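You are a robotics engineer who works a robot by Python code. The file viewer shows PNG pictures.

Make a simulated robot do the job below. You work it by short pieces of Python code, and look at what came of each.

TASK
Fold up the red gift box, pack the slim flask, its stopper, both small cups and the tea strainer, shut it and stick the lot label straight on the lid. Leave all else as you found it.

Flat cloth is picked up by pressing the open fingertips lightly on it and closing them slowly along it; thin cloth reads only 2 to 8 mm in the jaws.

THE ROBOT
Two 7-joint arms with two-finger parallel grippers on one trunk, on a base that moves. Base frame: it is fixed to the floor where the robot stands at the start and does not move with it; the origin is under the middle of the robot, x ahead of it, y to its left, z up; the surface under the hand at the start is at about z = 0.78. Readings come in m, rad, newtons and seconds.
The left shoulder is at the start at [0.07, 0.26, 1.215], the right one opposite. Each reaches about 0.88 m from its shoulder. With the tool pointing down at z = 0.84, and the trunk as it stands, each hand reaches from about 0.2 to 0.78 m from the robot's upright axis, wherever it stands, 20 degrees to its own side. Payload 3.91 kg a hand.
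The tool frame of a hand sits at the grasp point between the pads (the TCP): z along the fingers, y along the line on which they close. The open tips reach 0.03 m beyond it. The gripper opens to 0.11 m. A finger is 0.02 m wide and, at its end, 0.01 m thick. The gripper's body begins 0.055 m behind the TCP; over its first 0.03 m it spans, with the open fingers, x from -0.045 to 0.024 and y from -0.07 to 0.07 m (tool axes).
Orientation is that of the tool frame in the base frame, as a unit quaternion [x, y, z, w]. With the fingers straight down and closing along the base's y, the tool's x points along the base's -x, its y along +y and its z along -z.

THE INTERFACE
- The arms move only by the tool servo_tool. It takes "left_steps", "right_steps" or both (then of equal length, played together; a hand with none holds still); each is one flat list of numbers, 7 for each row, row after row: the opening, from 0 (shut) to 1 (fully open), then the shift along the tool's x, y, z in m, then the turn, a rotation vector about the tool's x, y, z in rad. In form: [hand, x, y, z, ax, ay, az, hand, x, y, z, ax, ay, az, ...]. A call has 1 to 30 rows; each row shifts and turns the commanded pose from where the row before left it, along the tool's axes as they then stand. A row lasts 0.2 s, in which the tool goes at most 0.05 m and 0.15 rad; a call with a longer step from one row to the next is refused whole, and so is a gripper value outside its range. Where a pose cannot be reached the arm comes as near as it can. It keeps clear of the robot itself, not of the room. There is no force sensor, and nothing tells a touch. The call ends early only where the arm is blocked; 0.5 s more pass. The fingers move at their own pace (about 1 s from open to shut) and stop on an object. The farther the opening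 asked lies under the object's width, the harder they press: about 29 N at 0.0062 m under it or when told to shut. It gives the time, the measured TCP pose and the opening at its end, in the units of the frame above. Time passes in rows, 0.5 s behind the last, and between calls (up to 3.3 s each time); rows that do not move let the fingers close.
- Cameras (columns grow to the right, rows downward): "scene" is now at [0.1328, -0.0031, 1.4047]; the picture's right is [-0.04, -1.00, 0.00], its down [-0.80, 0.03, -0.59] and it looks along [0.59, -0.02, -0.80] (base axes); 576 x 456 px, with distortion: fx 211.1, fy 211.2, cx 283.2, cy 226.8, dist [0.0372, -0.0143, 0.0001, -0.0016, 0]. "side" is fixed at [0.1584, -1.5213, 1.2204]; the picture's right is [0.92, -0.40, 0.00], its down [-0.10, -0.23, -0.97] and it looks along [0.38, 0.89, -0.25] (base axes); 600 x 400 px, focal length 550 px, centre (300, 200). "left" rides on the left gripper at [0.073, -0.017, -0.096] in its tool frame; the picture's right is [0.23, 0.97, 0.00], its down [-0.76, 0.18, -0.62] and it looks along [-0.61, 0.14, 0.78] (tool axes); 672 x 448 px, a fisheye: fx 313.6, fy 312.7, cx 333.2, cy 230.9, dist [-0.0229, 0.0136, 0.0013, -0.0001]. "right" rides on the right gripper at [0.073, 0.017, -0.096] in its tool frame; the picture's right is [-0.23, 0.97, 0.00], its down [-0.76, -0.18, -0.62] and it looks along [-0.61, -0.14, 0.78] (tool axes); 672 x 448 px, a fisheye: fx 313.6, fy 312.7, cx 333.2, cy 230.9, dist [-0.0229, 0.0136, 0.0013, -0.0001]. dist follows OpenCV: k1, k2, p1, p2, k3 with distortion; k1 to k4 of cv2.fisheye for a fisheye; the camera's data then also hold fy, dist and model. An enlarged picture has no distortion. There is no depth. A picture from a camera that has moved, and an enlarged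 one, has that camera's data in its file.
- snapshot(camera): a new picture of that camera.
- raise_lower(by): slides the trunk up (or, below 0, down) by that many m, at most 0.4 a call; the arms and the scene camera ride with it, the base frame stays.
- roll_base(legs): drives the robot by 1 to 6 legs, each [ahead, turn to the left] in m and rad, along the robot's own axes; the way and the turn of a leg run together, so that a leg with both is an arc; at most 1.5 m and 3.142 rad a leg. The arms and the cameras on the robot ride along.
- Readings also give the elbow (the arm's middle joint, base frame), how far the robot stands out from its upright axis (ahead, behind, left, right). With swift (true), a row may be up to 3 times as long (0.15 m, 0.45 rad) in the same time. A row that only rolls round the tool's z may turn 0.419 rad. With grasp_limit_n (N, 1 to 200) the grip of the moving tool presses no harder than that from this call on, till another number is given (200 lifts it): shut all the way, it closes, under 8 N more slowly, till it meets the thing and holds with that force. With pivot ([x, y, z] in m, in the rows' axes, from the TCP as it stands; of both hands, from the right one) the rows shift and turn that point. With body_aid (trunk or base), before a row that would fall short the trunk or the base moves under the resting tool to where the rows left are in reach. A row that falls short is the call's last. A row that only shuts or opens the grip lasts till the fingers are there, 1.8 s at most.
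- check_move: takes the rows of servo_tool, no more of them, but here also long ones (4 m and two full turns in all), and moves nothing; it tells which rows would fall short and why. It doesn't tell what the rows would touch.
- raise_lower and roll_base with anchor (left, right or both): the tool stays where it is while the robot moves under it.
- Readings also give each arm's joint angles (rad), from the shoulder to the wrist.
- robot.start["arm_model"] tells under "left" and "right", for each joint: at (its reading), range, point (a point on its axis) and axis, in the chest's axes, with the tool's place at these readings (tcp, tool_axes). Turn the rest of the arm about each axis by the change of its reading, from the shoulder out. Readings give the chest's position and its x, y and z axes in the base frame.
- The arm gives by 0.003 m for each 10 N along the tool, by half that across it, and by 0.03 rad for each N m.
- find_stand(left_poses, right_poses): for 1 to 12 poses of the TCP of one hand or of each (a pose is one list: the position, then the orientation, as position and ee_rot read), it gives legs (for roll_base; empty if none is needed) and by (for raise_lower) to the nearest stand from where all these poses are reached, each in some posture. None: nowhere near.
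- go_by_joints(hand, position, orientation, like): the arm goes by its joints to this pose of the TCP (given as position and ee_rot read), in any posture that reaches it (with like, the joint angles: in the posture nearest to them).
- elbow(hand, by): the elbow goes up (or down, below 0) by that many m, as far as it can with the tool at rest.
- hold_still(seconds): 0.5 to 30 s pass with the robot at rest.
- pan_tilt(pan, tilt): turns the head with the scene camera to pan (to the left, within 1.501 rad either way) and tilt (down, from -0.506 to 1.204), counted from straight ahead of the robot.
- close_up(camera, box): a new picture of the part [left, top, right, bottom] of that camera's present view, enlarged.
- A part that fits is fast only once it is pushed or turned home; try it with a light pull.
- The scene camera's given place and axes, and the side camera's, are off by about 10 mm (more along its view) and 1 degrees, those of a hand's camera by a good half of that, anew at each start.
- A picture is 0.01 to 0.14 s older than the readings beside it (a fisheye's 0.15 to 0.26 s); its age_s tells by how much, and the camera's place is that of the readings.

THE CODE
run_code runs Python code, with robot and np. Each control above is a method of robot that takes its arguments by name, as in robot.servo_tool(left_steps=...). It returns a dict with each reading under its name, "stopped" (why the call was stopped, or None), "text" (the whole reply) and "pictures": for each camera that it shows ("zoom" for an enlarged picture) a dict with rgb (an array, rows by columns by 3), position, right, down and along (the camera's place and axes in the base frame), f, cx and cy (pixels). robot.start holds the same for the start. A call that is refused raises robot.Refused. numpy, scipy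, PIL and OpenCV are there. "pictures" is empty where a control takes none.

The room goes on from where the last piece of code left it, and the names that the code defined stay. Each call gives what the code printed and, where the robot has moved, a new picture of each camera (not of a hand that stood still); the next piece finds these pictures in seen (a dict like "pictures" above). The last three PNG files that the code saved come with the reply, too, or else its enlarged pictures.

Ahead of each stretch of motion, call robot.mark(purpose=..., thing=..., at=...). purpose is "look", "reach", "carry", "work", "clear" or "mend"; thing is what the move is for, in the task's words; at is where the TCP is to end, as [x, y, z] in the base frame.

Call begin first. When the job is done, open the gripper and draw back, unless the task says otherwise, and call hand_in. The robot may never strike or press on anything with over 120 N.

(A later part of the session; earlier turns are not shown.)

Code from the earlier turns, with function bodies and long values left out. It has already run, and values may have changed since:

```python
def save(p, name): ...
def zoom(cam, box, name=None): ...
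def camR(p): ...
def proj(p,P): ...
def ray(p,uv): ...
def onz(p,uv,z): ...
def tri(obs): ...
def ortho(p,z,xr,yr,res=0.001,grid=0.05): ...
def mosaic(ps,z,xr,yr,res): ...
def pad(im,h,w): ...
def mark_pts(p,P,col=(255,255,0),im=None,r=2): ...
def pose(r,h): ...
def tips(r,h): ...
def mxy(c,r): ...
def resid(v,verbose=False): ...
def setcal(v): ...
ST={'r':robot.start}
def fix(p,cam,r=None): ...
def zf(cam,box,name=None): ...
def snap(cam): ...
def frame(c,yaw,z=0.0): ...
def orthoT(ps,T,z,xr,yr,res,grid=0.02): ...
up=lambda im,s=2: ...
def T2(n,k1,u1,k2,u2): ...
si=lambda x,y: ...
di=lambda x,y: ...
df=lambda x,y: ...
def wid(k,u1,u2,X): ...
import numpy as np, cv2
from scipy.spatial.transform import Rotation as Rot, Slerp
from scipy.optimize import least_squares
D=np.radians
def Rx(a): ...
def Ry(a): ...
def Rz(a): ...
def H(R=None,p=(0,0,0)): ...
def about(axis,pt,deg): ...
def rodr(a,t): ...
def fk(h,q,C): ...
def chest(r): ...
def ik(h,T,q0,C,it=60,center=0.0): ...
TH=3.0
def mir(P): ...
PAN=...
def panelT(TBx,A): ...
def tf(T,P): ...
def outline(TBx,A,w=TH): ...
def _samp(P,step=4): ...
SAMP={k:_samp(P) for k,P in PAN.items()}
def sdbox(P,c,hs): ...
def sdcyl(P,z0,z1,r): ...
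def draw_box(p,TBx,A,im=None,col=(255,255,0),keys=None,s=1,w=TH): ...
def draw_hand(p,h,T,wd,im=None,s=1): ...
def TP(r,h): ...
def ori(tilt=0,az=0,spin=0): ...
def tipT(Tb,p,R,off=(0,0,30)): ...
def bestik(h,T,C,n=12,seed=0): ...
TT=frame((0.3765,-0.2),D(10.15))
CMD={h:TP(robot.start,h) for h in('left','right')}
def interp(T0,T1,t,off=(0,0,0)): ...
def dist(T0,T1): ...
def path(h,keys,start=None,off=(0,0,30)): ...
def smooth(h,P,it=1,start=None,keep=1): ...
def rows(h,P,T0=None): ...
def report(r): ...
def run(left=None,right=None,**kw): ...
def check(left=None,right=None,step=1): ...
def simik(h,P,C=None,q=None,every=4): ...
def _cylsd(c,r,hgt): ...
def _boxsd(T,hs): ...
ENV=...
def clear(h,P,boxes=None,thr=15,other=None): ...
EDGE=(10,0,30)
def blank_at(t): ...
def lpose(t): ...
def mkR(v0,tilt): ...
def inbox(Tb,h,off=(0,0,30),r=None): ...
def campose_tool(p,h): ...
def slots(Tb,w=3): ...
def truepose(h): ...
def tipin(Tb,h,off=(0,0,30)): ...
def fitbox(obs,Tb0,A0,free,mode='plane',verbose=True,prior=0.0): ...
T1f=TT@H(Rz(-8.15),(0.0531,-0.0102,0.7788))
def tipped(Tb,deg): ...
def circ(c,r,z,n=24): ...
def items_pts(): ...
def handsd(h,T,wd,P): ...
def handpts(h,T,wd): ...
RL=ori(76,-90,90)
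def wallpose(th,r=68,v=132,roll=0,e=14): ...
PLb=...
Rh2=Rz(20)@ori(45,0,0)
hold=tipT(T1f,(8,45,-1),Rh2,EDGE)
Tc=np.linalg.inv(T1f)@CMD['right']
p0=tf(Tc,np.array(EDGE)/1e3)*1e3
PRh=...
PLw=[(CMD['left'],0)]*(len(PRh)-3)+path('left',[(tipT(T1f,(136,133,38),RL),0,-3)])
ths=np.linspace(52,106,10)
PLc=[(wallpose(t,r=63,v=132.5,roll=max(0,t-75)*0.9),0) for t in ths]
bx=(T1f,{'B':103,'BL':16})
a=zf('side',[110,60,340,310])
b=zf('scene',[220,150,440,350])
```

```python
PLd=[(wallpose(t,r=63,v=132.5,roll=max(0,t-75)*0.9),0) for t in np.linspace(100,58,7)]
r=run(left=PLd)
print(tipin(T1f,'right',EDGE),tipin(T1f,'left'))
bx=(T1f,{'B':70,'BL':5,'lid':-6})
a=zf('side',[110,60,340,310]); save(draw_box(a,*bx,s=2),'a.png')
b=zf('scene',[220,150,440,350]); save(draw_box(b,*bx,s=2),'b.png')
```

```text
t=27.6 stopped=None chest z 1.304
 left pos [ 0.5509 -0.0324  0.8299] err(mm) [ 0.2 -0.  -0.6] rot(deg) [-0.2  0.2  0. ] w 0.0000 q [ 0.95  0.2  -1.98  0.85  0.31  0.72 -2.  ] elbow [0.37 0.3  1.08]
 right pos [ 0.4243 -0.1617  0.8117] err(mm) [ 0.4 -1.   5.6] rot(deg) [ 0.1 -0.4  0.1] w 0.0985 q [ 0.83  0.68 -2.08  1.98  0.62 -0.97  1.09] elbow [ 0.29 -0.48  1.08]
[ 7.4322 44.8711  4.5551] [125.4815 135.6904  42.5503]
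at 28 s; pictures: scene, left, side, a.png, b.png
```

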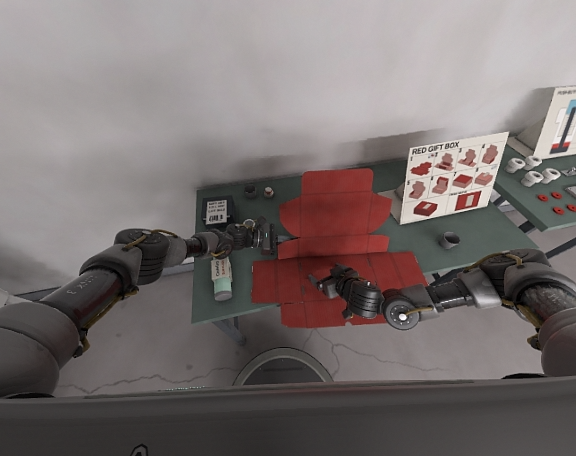

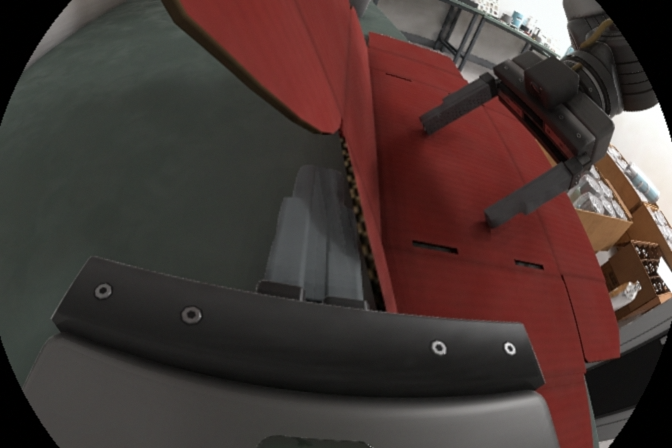

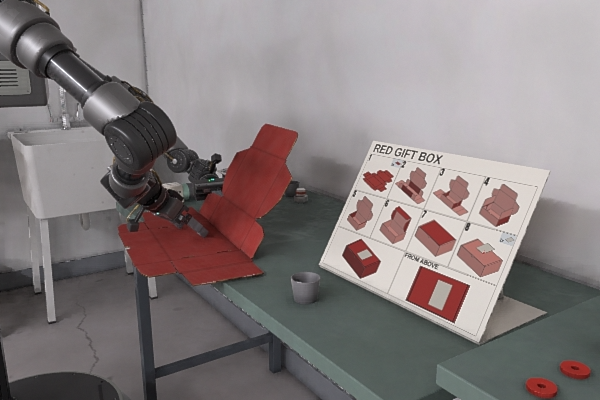

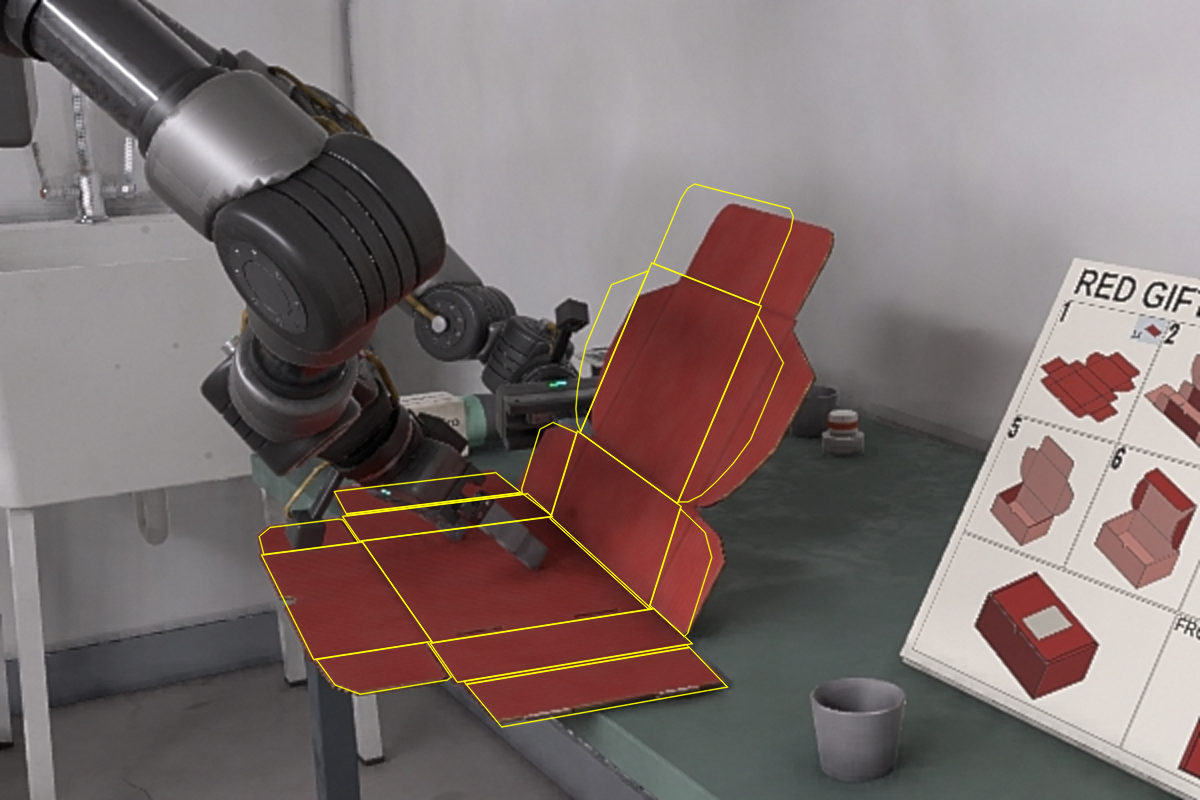

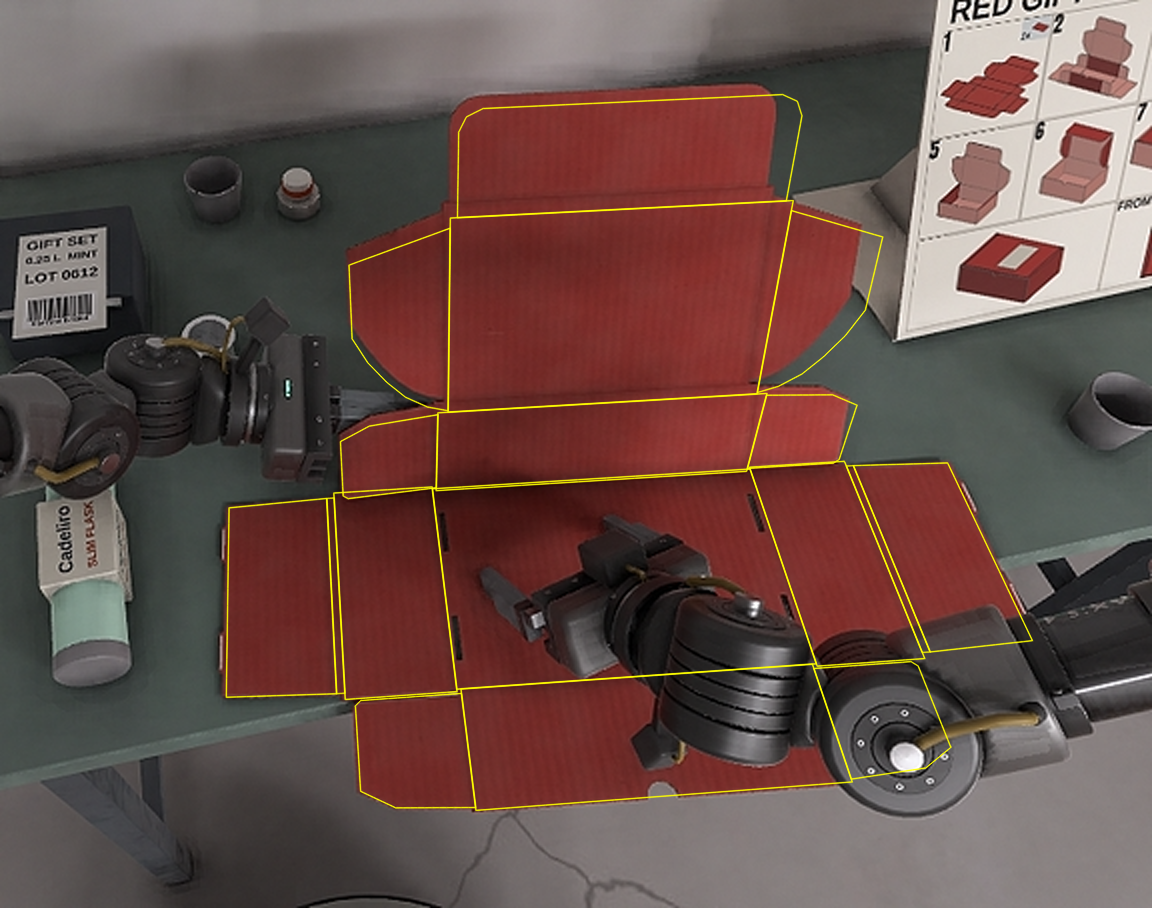

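```python
lib5=r'''
from scipy.ndimage import map_coordinates
def redsdf(p):
    if 'sdf' not in p:
        im=cv2.resize(p['rgb'],None,fx=2,fy=2,interpolation=cv2.INTER_CUBIC).astype(float)+4
        m=((im[...,0]/(im[...,1]+im[...,2])>0.92)&(im[...,1]<1.45*im[...,2])&(im[...,0]>30)).astype(np.uint8)
        m=cv2.morphologyEx(m,cv2.MORPH_CLOSE,np.ones((3,3),np.uint8))
        p['mask']=m; p['sdf']=cv2.GaussianBlur((cv2.distanceTransform(1-m,cv2.DIST_L2,5)-cv2.distanceTransform(m,cv2.DIST_L2,5))/2,(0,0),1)
    return p['sdf']
def _edge(P):
    P=np.array(P,float); out=[]
    for a,b in zip(P,np.roll(P,-1,0)):
        n=max(1,int(np.linalg.norm(b-a)/5)); out+=list(a+(b-a)*((np.arange(n)+0.5)/n)[:,None])
    return np.array(out)
EDG={k:_edge(P) for k,P in PAN.items()}
def autofit(pics,Tb0,A0,free,mode='plane',thrs=(25,12,6,3,2),verbose=True):
    nb={'plane':3,'full':6,'none':0}[mode]
    def un(x):
        A=dict(A0)
        for i,k in enumerate(free):
            for kk in k.split('+'): A[kk]=x[nb+i]
        if mode=='plane': Tb=Tb0@H(Rz(x[2]),(x[0]/1e3,x[1]/1e3,0))
        elif mode=='full': Tb=Tb0@H(Rot.from_rotvec(D(x[3:6])).as_matrix(),x[:3]/1e3)
        else: Tb=Tb0
        return Tb,A
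    x=np.r_[np.zeros(nb),[A0.get(k.split('+')[0],0) for k in free]].astype(float); x0=x.copy()
    for thr in thrs:
        PT=panelT(*un(x)); sel=[]
        for p in pics:
            sd=redsdf(p); hh,ww=sd.shape; U=np.zeros((hh,ww),np.uint8); W={}
            for k in PAN:
                W[k]=TH if PT[k][:3,2]@(p['position']-tf(PT[k],SAMP[k][0]))>0 else 0
                Q=tf(PT[k],np.c_[EDG[k],np.full(len(EDG[k]),W[k])]/1e3)
                if ((Q-p['position'])@p['along']).min()<0.02: W[k]=None; continue
                cv2.fillPoly(U,[np.clip(np.round((proj(p,Q)+0.5)*2-0.5),-1e4,1e4).astype(np.int32)],1)
            U=cv2.morphologyEx(U,cv2.MORPH_CLOSE,np.ones((9,9),np.uint8)); di=cv2.distanceTransform(U,cv2.DIST_L2,3)
            for k in PAN:
                if W[k] is None: continue
                L=np.c_[EDG[k],np.full(len(EDG[k]),W[k])]/1e3; Q=tf(PT[k],L); uv=(proj(p,Q)+0.5)*2-0.5
                ok=(uv[:,0]>4)&(uv[:,0]<ww-5)&(uv[:,1]>4)&(uv[:,1]<hh-5); iu=np.clip(np.round(uv).astype(int),0,[ww-1,hh-1])
                sc=np.linalg.norm(Q-p['position'],axis=1)/p['f']*1e3
                ok&=(di[iu[:,1],iu[:,0]]<=2)&(np.abs(sd[iu[:,1],iu[:,0]]*sc)<thr)
                if ok.any(): sel.append((p,k,L[ok],sc[ok]))
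        def res(x):
            PT=panelT(*un(x)); out=[]
            for p,k,L,sc in sel:
                uv=(proj(p,tf(PT[k],L))+0.5)*2-0.5; out.append(map_coordinates(p['sdf'],[uv[:,1],uv[:,0]],order=1,mode='nearest')*sc)
            return np.r_[np.concatenate(out),0.02*(x-x0)]
        s=least_squares(res,x,loss='cauchy',f_scale=thr/3,diff_step=None,x_scale=1.0,max_nfev=25,jac=lambda x:np.array([(res(x+0.2*e)-res(x-0.2*e))/0.4 for e in np.eye(len(x))]).T); x=s.x
    Tb,A=un(x)
    if verbose:
        rr=res(x); L=np.linalg.inv(TT)@Tb; cnt={}
        for p,k,L_,sc in sel: cnt[k]=cnt.get(k,0)+len(L_)
        print('n',len(rr),'rms %.2f'%np.sqrt(np.mean(rr**2)),'table frame',np.round(L[:3,3]*1e3,1),'ypr',np.round(Rot.from_matrix(L[:3,:3]).as_euler('ZYX',degrees=True),2),{k:round(float(v),1) for k,v in A.items()})
    return Tb,A
'''
open('lib5.py','w').write(lib5); exec(lib5)
T2_,A2=autofit([a,b],T1f,{'B':60,'BL':3,'lid':-6},['B','BL','BR','lid','DL','DR','T','F'],'full')
save(draw_box(a,T2_,A2,s=2),'a.png')
c=zf('left',[250,100,420,320]); save(up(c['rgb']),'c.png')
```

```text
n 715 rms 0.92 table frame [ 52.3  -8.3 780.4] ypr [-8.36  1.19 -0.33] {'B': 59.6, 'BL': 9.2, 'lid': 0.1, 'BR': -0.2, 'DL': 0.2, 'DR': 0.1, 'T': -1.3, 'F': -3.5}
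at 28 s; pictures: a.png, c.png
```

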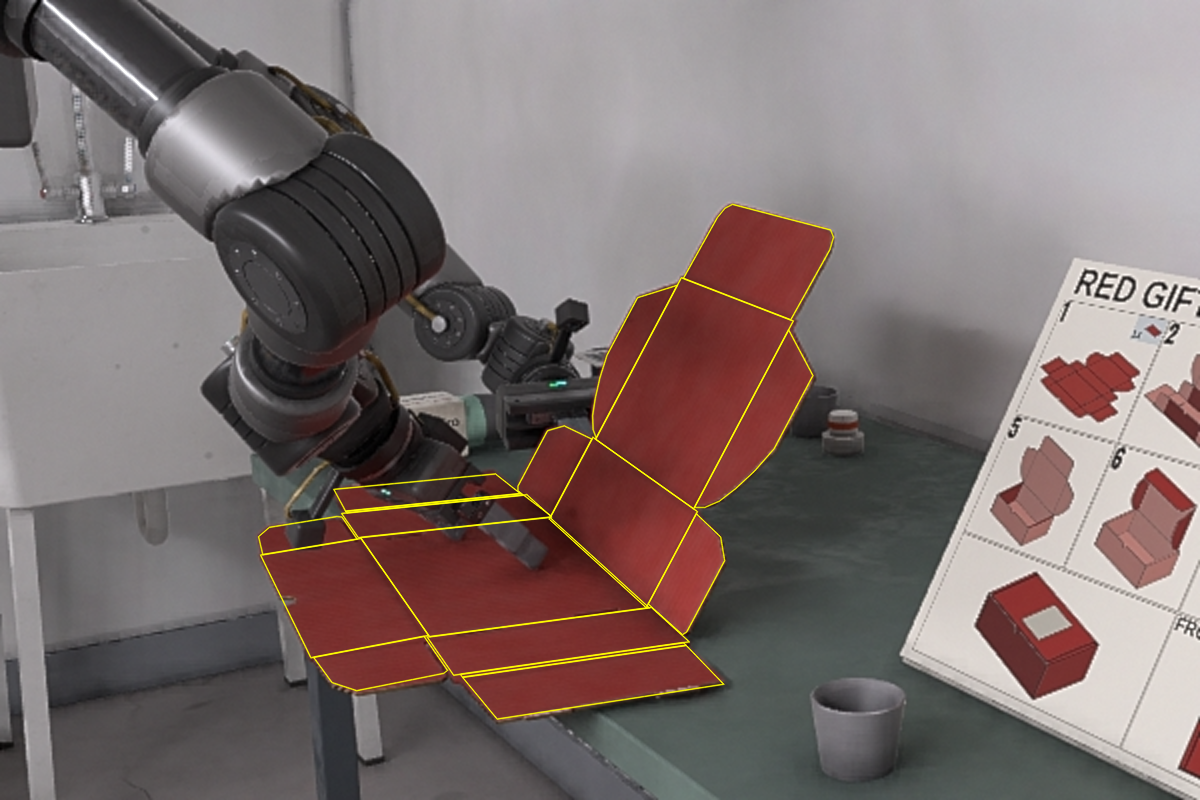

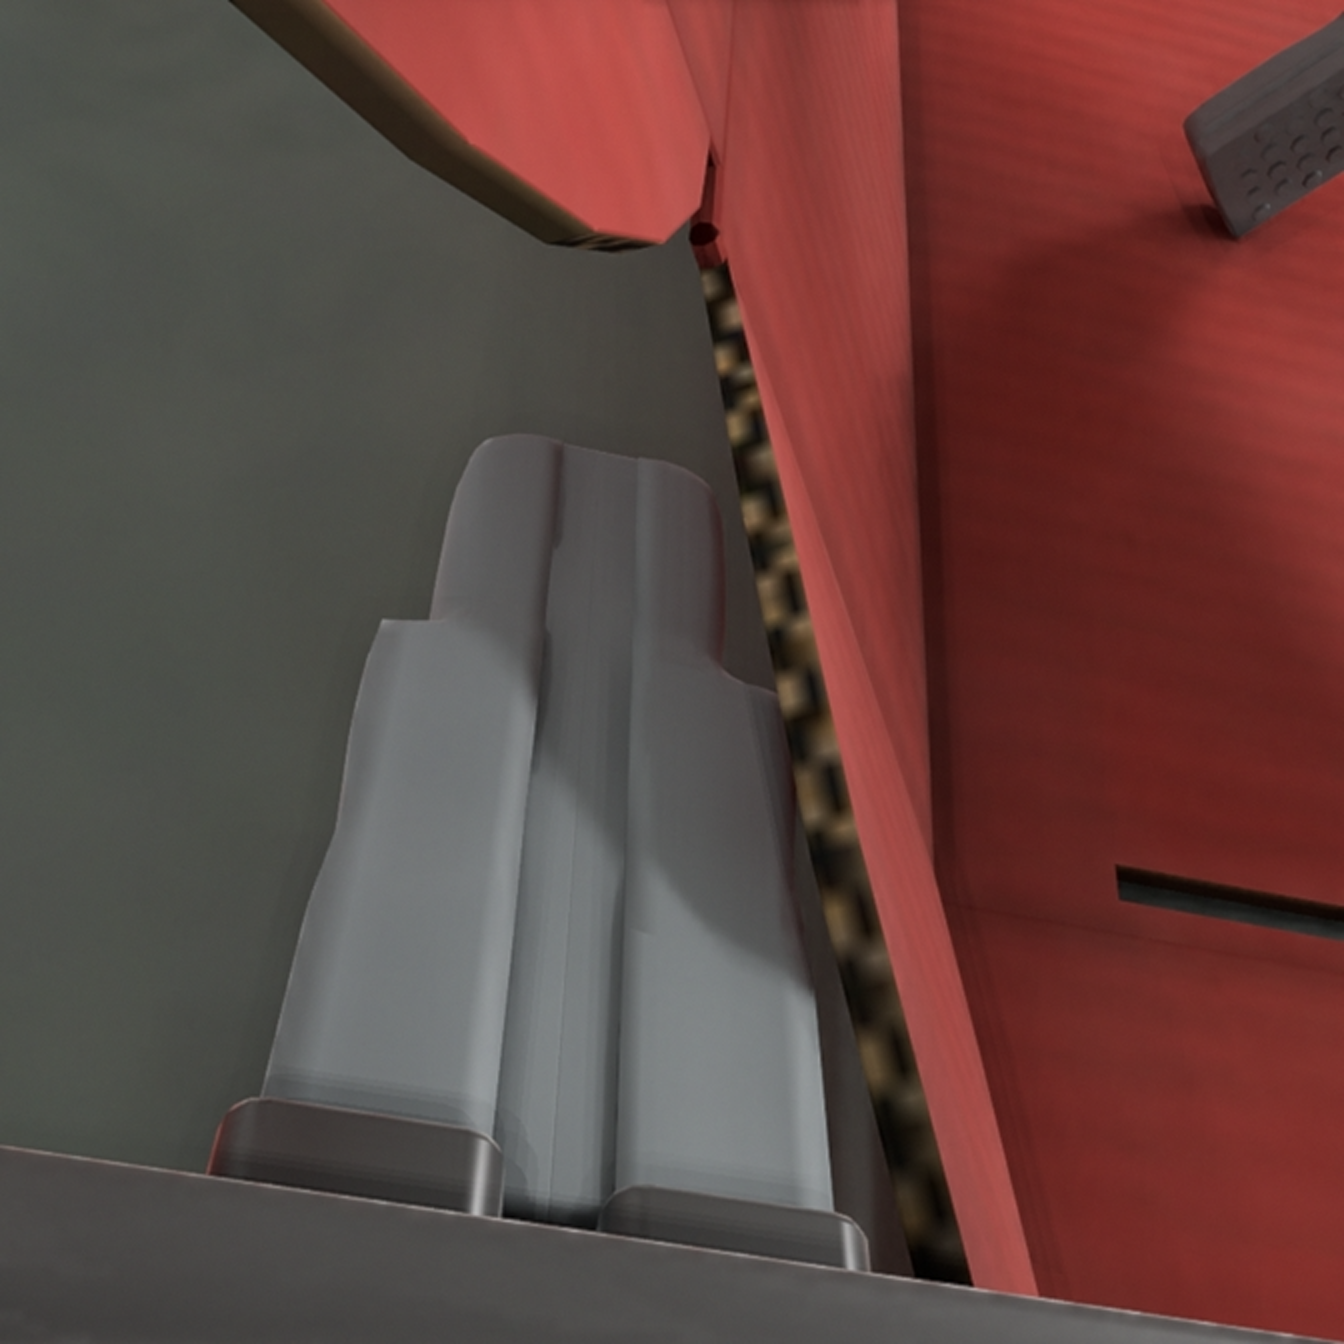

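```python
def armpts(h,P,q=None):
    C=chest(ST['r']); q=np.array(ST['r'][h+'_joint angles'] if q is None else q); out=[]
    for T,g in P:
        q,e,pts=ik(h,T,q,C,center=0.02); out.append((q,e,pts))
    return out
def armclear(h,P,boxes=None,thr=30,q=None,other=None):
    res={}; AP=armpts(h,P,q)
    for i,(q,e,pts) in enumerate(AP):
        S=np.vstack([np.linspace(pts[3],pts[4],6),pts[5][None]]); rad=np.array([.065,.055,.05,.05,.05,.056,.051])
        ds={n:(f(S)-rad).min() for n,f in ENV.items()}
        if boxes is not None:
            PT=panelT(*(boxes[min(i,len(boxes)-1)] if isinstance(boxes,list) else boxes))
            for n in PAN: ds[n]=(np.linalg.norm(tf(PT[n],SAMP[n][::3])[:,None]-S,axis=2)-rad).min()
        if other is not None:
            po=other[min(i,len(other)-1)][2]; So=np.vstack([np.linspace(po[3],po[4],6),po[5][None]]); ds['OTHER']=(np.linalg.norm(So[:,None]-S,axis=2)-rad-rad[:,None]).min()
        for n,d in ds.items():
            if d*1e3<thr and (n not in res or d*1e3<res[n][0]): res[n]=(round(float(d*1e3),1),i)
    print(h,'arm gaps',res,'max ik err %.4f'%max(a[1] for a in AP),'q end',np.round(AP[-1][0],2),'q range',np.round(np.min([a[0] for a in AP],0),2),np.round(np.max([a[0] for a in AP],0),2))
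    return AP
TBc=TT@H(Rz(-8.3),(0.0528,-0.009,0.7788))
def wallpose2(th,v=133.5):
    rho=np.interp(th,[50,90,120],[-10,0,30]); e=np.interp(th,[100,135],[14,18]); rel=D(th-rho)
    rc=(75.5 if th-rho<=90 else 55.5)+(-1 if th-rho<=90 else 1)*10*(np.sin(rel)-abs(np.cos(rel)))
    hh=10*(abs(np.sin(rel))+abs(np.cos(rel)))+1.5; t=D(th)
    return tipT(TBc,(81.3+rc*np.cos(t)+hh*np.sin(t),v,1.5+rc*np.sin(t)-hh*np.cos(t)),Ry(-rho)@ori(90-e,-90,90))
ths=np.linspace(56,138,15); PLc=[(wallpose2(t),0) for t in ths]; BXc=[(TBc,{'B':t-2,'BL':12}) for t in ths]
for az,tl,u0,v0 in((15,50,-28,55),(10,50,-28,40),(20,52,-30,55)):
    Rh2=Rz(az)@ori(tl,0,0); hold2=tipT(TBc,(u0,v0,-1),Rh2,EDGE); print(az,tl,u0,v0)
    PRh=path('right',[(hold2,None,10)])
    clear('right',[(hold2,0.9)],BXc[-1],thr=25); AP=armclear('right',PRh,BXc[-1])
clear('left',PLc,BXc,thr=12,other=[(hold2,0.9)]); armclear('left',PLc,BXc,other=AP[-1:]);
```

```text
15 50 -28 55
right gaps: {'f+/table': (-1.5, 0), 'f-/table': (-1.5, 0), 'f+/floor': (-3.1, 0), 'f-/floor': (-3.1, 0), 'f+/F': (19.8, 0), 'cam/F': (12.1, 0), 'body/lid': (22.9, 0), 'f+/SL': (17.9, 0)}
right arm gaps {'lid': (0.3, 0), 'T': (-9.2, 0)} max ik err 0.0000 q end [ 0.53  0.61 -1.95  1.98  1.13 -0.93  0.56] q range [ 0.53  0.61 -2.06  1.97  0.71 -0.98  0.56] [ 0.78  0.67 -1.95  1.98  1.13 -0.93  0.99]
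10 50 -28 40
right gaps: {'f+/table': (-1.5, 0), 'f-/table': (-1.5, 0), 'f+/floor': (-3.3, 0), 'f-/floor': (-3.0, 0), 'f+/F': (23.0, 0), 'cam/F': (12.9, 0), 'body/lid': (24.5, 0)}
right arm gaps {'lid': (4.1, 0), 'T': (-6.0, 0)} max ik err 0.0000 q end [ 0.51  0.59 -1.95  1.97  1.27 -0.95  0.5 ] q range [ 0.51  0.59 -2.06  1.97  0.78 -0.99  0.5 ] [ 0.76  0.66 -1.95  1.98  1.27 -0.95  0.96]
20 52 -30 55
right gaps: {'f+/table': (-1.5, 0), 'f-/table': (-1.5, 0), 'f+/floor': (-3.3, 0), 'f-/floor': (-2.8, 0), 'f+/F': (14.7, 0), 'cam/F': (8.2, 0), 'f+/SL': (19.0, 0)}
right arm gaps {'lid': (1.0, 0), 'T': (-8.1, 0)} max ik err 0.0000 q end [ 0.55  0.65 -1.97  1.98  1.03 -0.83  0.61] q range [ 0.55  0.65 -2.06  1.97  0.71 -0.96  0.61] [ 0.78  0.67 -1.97  1.98  1.03 -0.83  0.99]
left gaps: {'f+/B': (-1.3, 11), 'f-/B': (6.5, 0), 'f+/BL': (-1.8, 0), 'f-/BL': (6.5, 0), 'f+/lid': (8.3, 0), 'f-/lid': (10.3, 0), 'f+/DL': (6.2, 0), 'f-/DL': (7.1, 0)}
left arm gaps {'flask': (11.5, 14), 'disp': (26.8, 0)} max ik err 0.0000 q end [ 0.97  0.36 -2.09  1.42  0.41  0.19 -2.66] q range [ 0.96  0.18 -2.09  0.81  0.23  0.19 -2.66] [ 1.    0.36 -1.93  1.42  0.42  0.8  -1.89]
at 28 s; pictures: none, as the robot has not moved
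```

```python
Rh2=Rz(15)@ori(50,0,0); hold2=tipT(TBc,(-28,55,-1),Rh2,EDGE)
Tc=np.linalg.inv(TBc)@CMD['right']; p0=tf(Tc,np.array(EDGE)/1e3)*1e3
PRh=[(CMD['right'],0.9)]*2+path('right',[(tipT(TBc,p0+(0,0,12),Tc[:3,:3],EDGE),None,-2),(tipT(TBc,(-28,55,11),Rh2,EDGE),None,13),(hold2,None,-3)])
PLe=path('left',[(wallpose2(45,135),0,-3)])
clear('left',PLe,(TBc,{'B':52}),thr=10); check(left=PLe,right=PRh)
robot.mark(purpose='work',thing='red gift box: hold the floor clear of the lid',at=[float(x) for x in hold2[:3,3]])
r=run(left=PLe,right=PRh)
def look(Tb,A,free,mode='plane',sb=(110,60,340,310),cb=(220,150,440,350),extra=(),**kw):
    a=zf('side',sb); b=zf('scene',cb); Tn,An=autofit([a,b]+list(extra),Tb,A,free,mode,**kw)
    save(draw_box(a,Tn,An,s=2),'a.png'); save(draw_box(b,Tn,An,s=2),'b.png'); return Tn,An,a,b
TBn,An,a,b=look(TBc,{'B':52},['B','BL','lid','T'])
```

```text
left gaps: {'f+/B': (0.0, 0), 'f-/B': (7.2, 0), 'f+/BL': (-8.2, 0), 'f-/BL': (2.7, 0)}
11 rows: every row is in reach
t=30.2 stopped=None chest z 1.304
 left pos [ 0.5686 -0.0325  0.8281] err(mm) [-1.2 -1.7 -0.1] rot(deg) [-0.  -0.2 -0. ] w 0.0000 q [ 0.93  0.12 -1.9   0.65  0.22  0.9  -1.87] elbow [0.37 0.28 1.07]
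 right pos [ 0.3848 -0.1511  0.8089] err(mm) [ 0.3 -0.8  4.2] rot(deg) [ 0.4 -0.8  0. ] w 0.0991 q [ 0.6   0.59 -2.06  1.98  1.23 -0.94  0.57] elbow [ 0.24 -0.45  1.02]
n 706 rms 0.90 table frame [ 52.6  -8.6 778.8] ypr [-8.25  0.    0.  ] {'B': 54.2, 'BL': 6.5, 'lid': -0.3, 'T': -1.5}
at 30 s; pictures: scene, right, left, side, a.png, b.png
```

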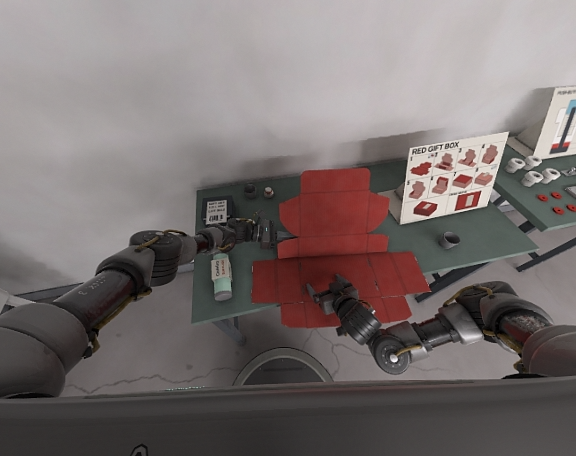

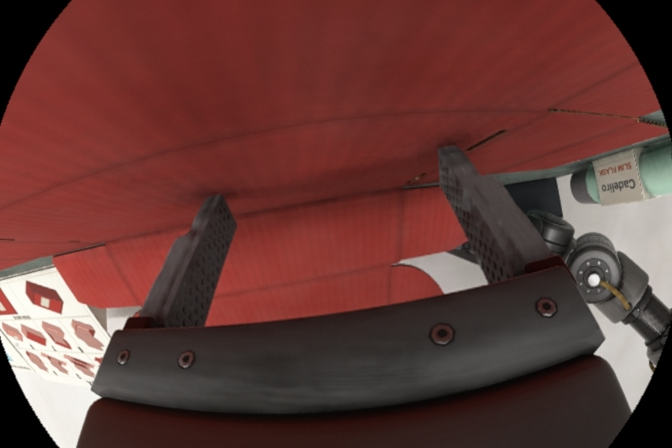

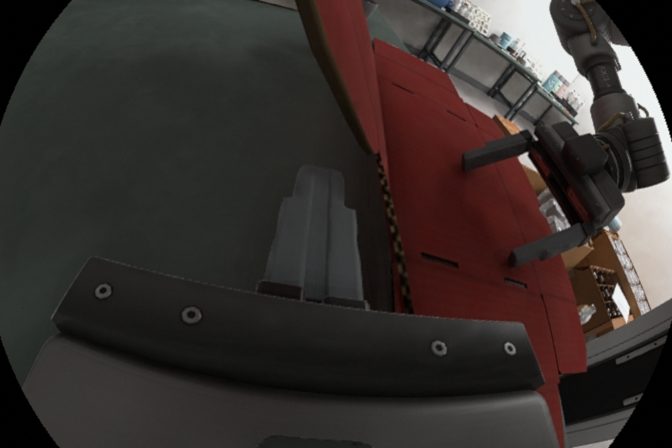

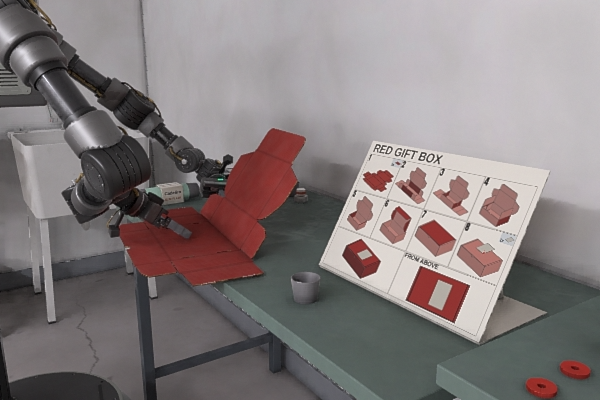

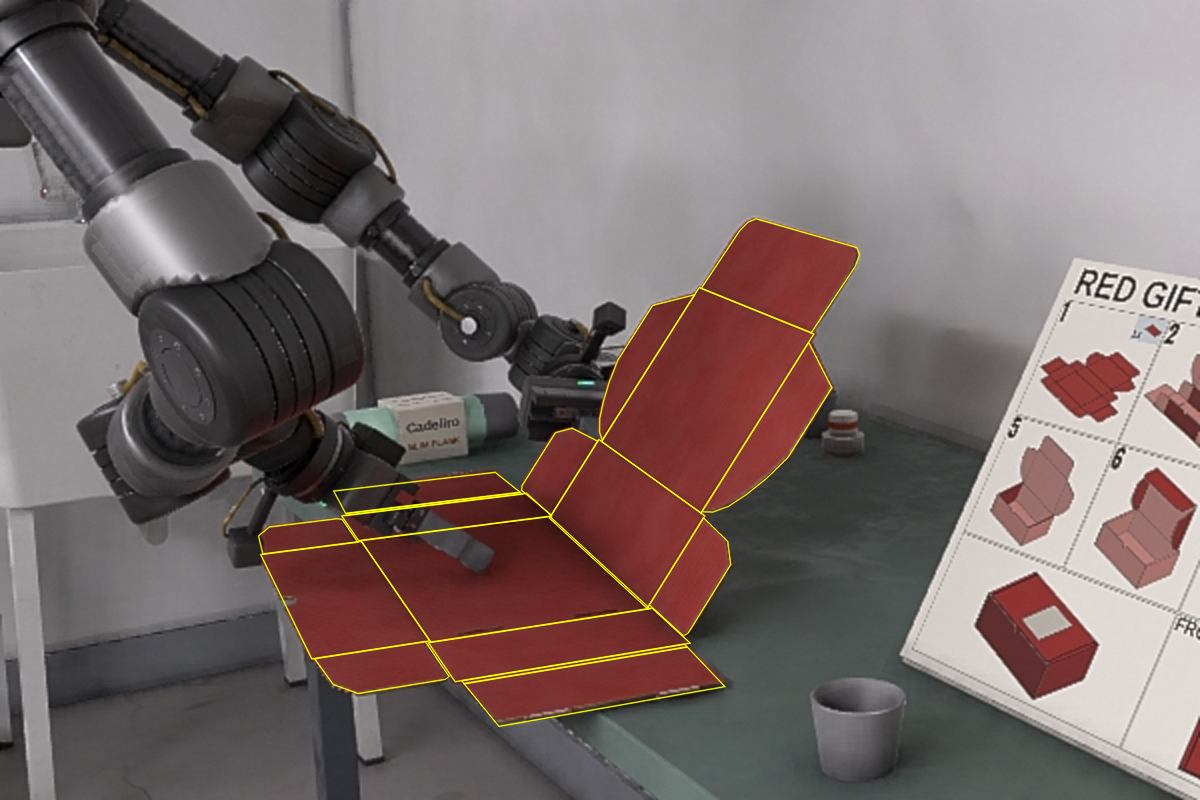

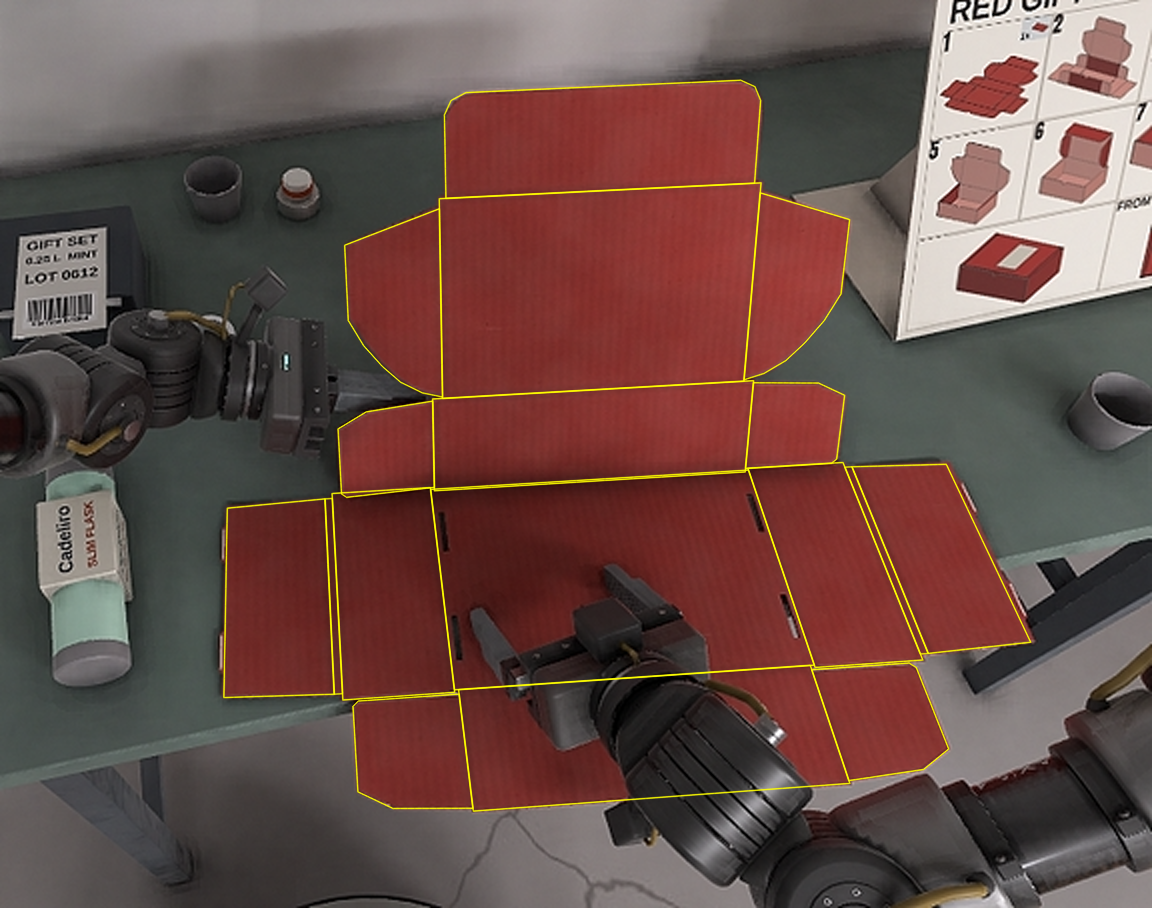

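```python
TBc=TBn
COR=np.array([(sx*10,sy*9.5,30) for sx in(-1,1) for sy in(-1,1)],float)
def rollpath(Tb,frames,Rs,p0,cor=COR):
    """frames: panel frames (in Tb, mm) whose -z face is pushed; Rs: hand orientations; the touching tip corner does not slip. p0: first tip centre (x,y in the panel)"""
    out=[]; prev=None
    for Fm,R in zip(frames,Rs):
        Rl=Fm[:3,:3].T@R; c=cor@Rl.T; k=np.argmax(c[:,2])
        if prev is None: t=np.r_[np.array(p0,float)-(Rl@[0,0,30])[:2],0]
        else:
            kk=[k,prev[2]]; t=np.r_[(prev[0]+prev[1][kk].mean(0)-c[kk].mean(0))[:2],0]
        t[2]=-c[k,2]; prev=(t,c,k)
        out.append((Tb@H(R,(Fm[:3,:3]@t)/1e3+Fm[:3,3]),t+c[k]))
    return out
def backR(th):
    rho=np.interp(th,[50,90,120,156],[-10,0,24,24]); e=np.interp(th,[100,135,156],[14,19,25]); g=np.interp(th,[56,85,125,156],[0,8,6,0])
    return Ry(-rho)@Rz(-g)@ori(90-e,-90,90)
ths=np.linspace(54,157,20)
RP=rollpath(TBc,[panelT(np.eye(4),{'B':t})['B'] for t in ths],[backR(t) for t in ths],(81.3+70,122))
print(np.round([p[1][:2] for p in RP],0).T)
PLc=[(p[0],0) for p in RP]
PLc0=path('left',[(tipT(TBc,tipin(TBc,'left')*(1,0,1)+(0,122,0),backR(50)),0,7)])
BXc=[(TBc,{'B':t-2,'BL':4,'lid':min(0,134-t)}) for t in ths]
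clear('left',PLc0,(TBc,An),thr=10); clear('left',PLc,BXc,thr=10,other=[(hold2,0.9)]); AP=armclear('right',[(hold2,0.9)],BXc[-1]); armclear('left',PLc,BXc,other=AP[-1:])
clear('right',[(hold2,0.9)],BXc[-1],thr=25)
check(left=PLc0+PLc)
```

```text
[[156. 156. 156. 156. 156. 156. 156. 156. 156. 136. 136. 136. 136. 136. 136. 136. 136. 136. 136. 136.]
 [120. 120. 120. 120. 120. 120. 120. 120. 120. 124. 124. 124. 124. 124. 124. 124. 124. 124. 124. 124.]]
left gaps: {'f+/BL': (7.1, 1), 'body/BL': (-1.3, 1)}
left gaps: {'f+/B': (-3.2, 0), 'f-/B': (4.4, 0), 'f+/BL': (-7.1, 0), 'f-/BL': (4.8, 0), 'body/BL': (0.6, 0), 'f+/lid': (3.1, 0), 'f-/lid': (5.5, 0), 'f+/DL': (4.0, 0), 'f-/DL': (4.6, 0), 'body/DL': (1.5, 19)}
right arm gaps {'T': (16.7, 0)} max ik err 0.0000 q end [ 0.58  0.59 -2.02  1.98  1.18 -0.94  0.58] q range [ 0.58  0.59 -2.02  1.98  1.18 -0.94  0.58] [ 0.58  0.59 -2.02  1.98  1.18 -0.94  0.58]
left arm gaps {'flask': (22.9, 0), 'disp': (29.5, 0)} max ik err 0.0000 q end [ 0.98  0.34 -2.07  1.47  0.29  0.03 -2.58] q range [ 0.95  0.15 -2.11  0.77  0.22  0.03 -2.58] [ 1.05  0.34 -1.93  1.47  0.31  0.8  -1.88]
right gaps: {'f+/table': (-1.5, 0), 'f-/table': (-1.5, 0), 'f+/floor': (-3.3, 0), 'f-/floor': (-3.1, 0), 'f+/F': (20.0, 0), 'cam/F': (12.0, 0), 'f-/B': (19.8, 0), 'f-/lid': (19.8, 0), 'body/lid': (2.4, 0), 'wrist/lid': (20.3, 0), 'wrist/T': (15.2, 0), 'f+/SL': (18.2, 0)}
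22 rows: every row is in reach
at 30 s; pictures: scene, side
```

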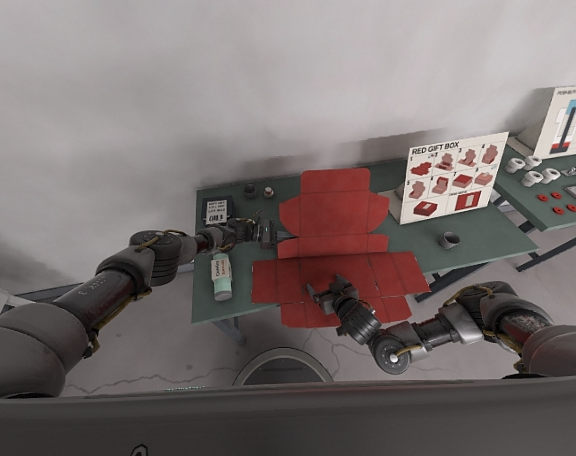

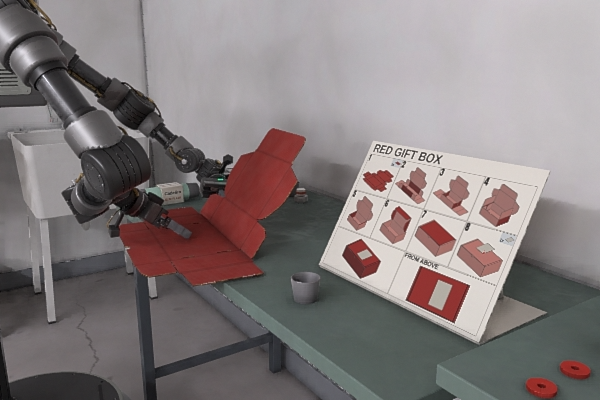

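```python
RP=rollpath(TBc,[panelT(np.eye(4),{'B':t})['B'] for t in ths],[backR(t) for t in ths],(81.3+71,125))
PLc=[(p[0],0) for p in RP]
robot.mark(purpose='work',thing='red gift box: crease the back wall past upright',at=[float(x) for x in PLc[-1][0][:3,3]])
T0=CMD['left']@H(None,(0,0,0.008))
print(ths[14])
r=run(left=[(T0,0)]+PLc[1:15])
TBn,An,a,b=look(TBc,{'B':127,'BL':4},['B','lid','T'],sb=(100,80,330,310))
```

```text
129.89473684210526
t=33.6 stopped=None chest z 1.306
 left pos [ 0.4757 -0.0462  0.8486] err(mm) [ 1.4 -0.5  2.4] rot(deg) [-0.5 -0.5  0.2] w 0.0000 q [ 1.07  0.3  -2.2   1.36  0.41  0.25 -2.46] elbow [0.38 0.35 1.11]
 right pos [ 0.3848 -0.1509  0.8091] err(mm) [ 0.3 -0.6  4.4] rot(deg) [ 0.4 -0.9  0. ] w 0.0991 q [ 0.6   0.59 -2.06  1.98  1.23 -0.93  0.57] elbow [ 0.24 -0.45  1.02]
n 619 rms 0.80 table frame [ 50.2  -9.  778.8] ypr [-7.64  0.    0.  ] {'B': 122.4, 'BL': 4.0, 'lid': 0.7, 'T': 0.0}
at 34 s; pictures: scene, left, side, a.png, b.png
```

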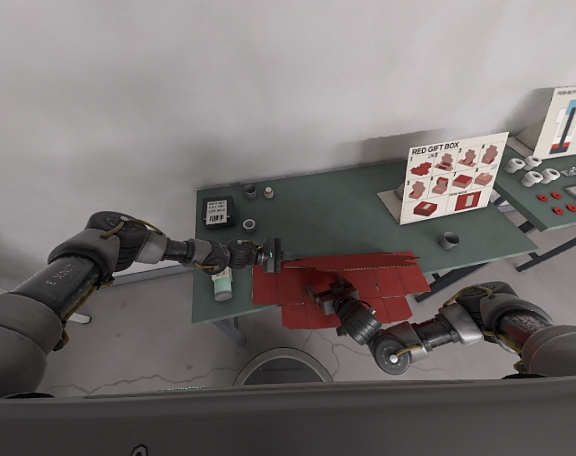

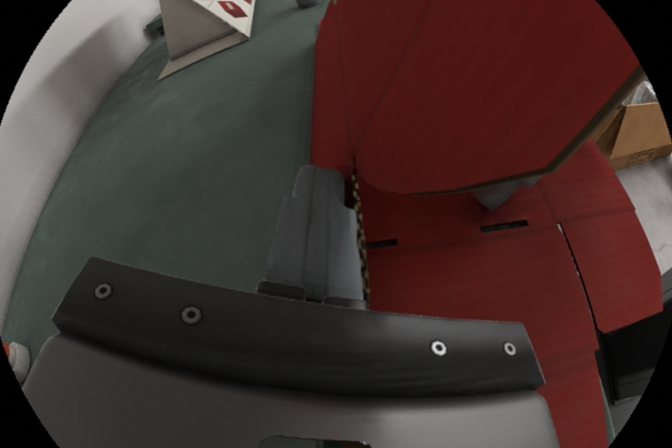

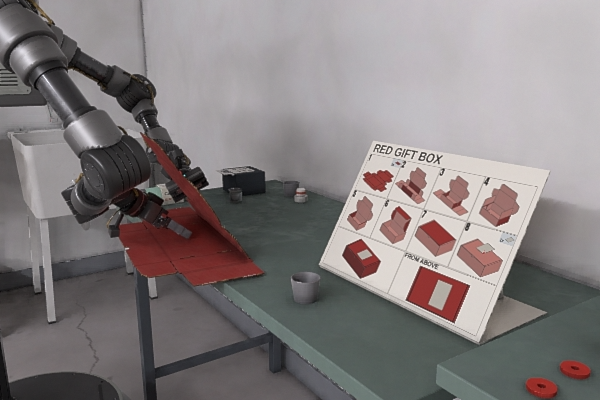

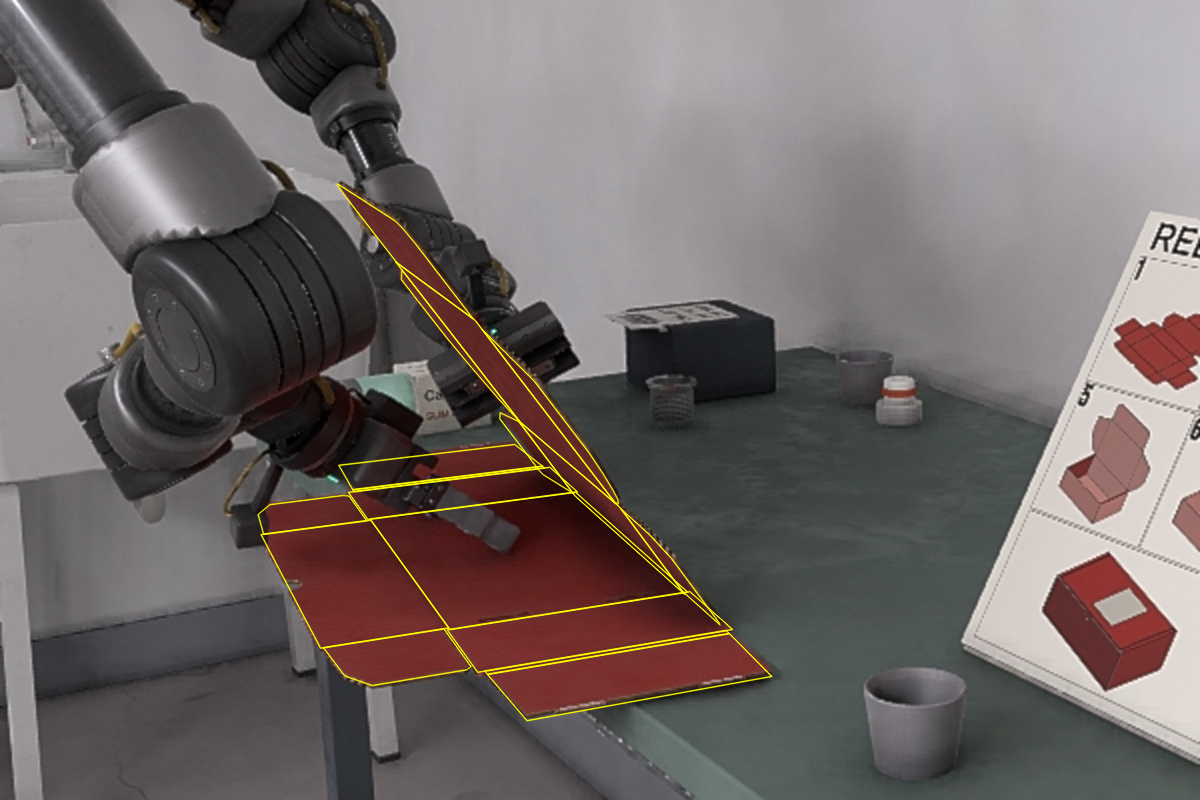

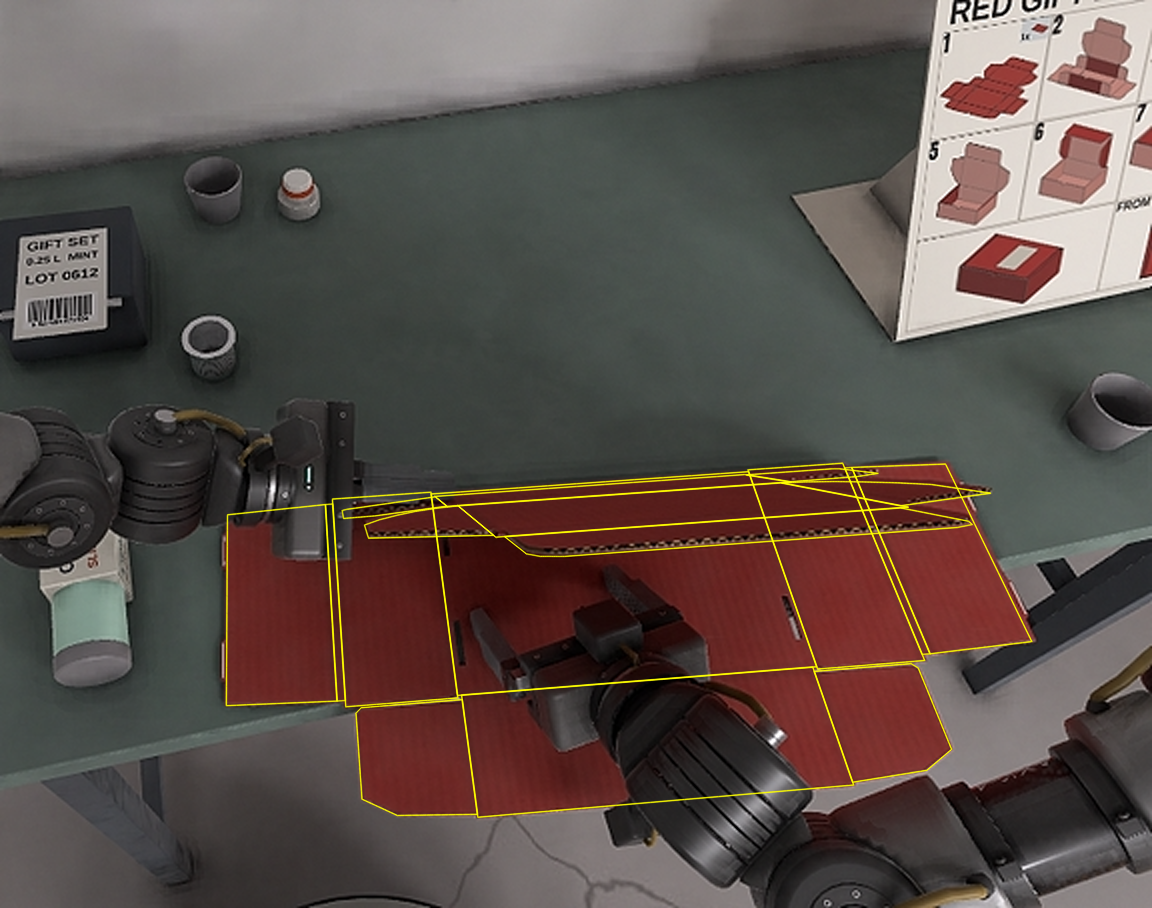

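```python
TBc=TBn
Fm=panelT(np.eye(4),{'B':126})['B']; Tl=np.linalg.inv(TBc@Fm)@CMD['left']; print(tf(Tl,COR/1e3)*1e3)
p0=(tf(Tl,[0,0,0.03])*1e3)[:2]
ths2=np.linspace(126,160,8)
RP2=rollpath(TBc,[panelT(np.eye(4),{'B':t})['B'] for t in ths2],[Rz(-0.6)@backR(t+3.9) for t in ths2],p0)
PLf=[(p[0],0) for p in RP2][1:]
print(dist(RP2[0][0],CMD['left']))
BXc=[(TBc,{'B':t-3,'BL':2,'lid':min(0,134-t)}) for t in ths2[1:]]
clear('left',PLf,BXc,thr=15,other=[(hold2,0.9)]); armclear('left',PLf,BXc,other=AP[-1:]); check(left=PLf)
```

```text
[[131.1064 125.8806 -17.6912]
 [135.0304 127.7367   0.8063]
 [149.8365 119.7222 -21.0466]
 [153.7605 121.5783  -2.5491]]
(np.float64(0.000803832695215565), np.float64(0.00012595687543155533))
left gaps: {'f+/B': (-2.4, 0), 'f-/B': (4.2, 6), 'f+/BL': (-2.4, 1), 'f-/BL': (4.6, 6), 'body/BL': (6.4, 0), 'f+/lid': (7.0, 0), 'f-/lid': (14.5, 0), 'f+/DL': (7.6, 0), 'body/DL': (5.5, 6)}
left arm gaps {'flask': (25.3, 6)} max ik err 0.0000 q end [ 0.99  0.33 -2.12  1.46  0.33  0.03 -2.56] q range [ 0.99  0.3  -2.19  1.38  0.33  0.02 -2.56] [ 1.06  0.33 -2.12  1.47  0.39  0.22 -2.47]
7 rows: every row is in reach
at 34 s; pictures: scene, side
```

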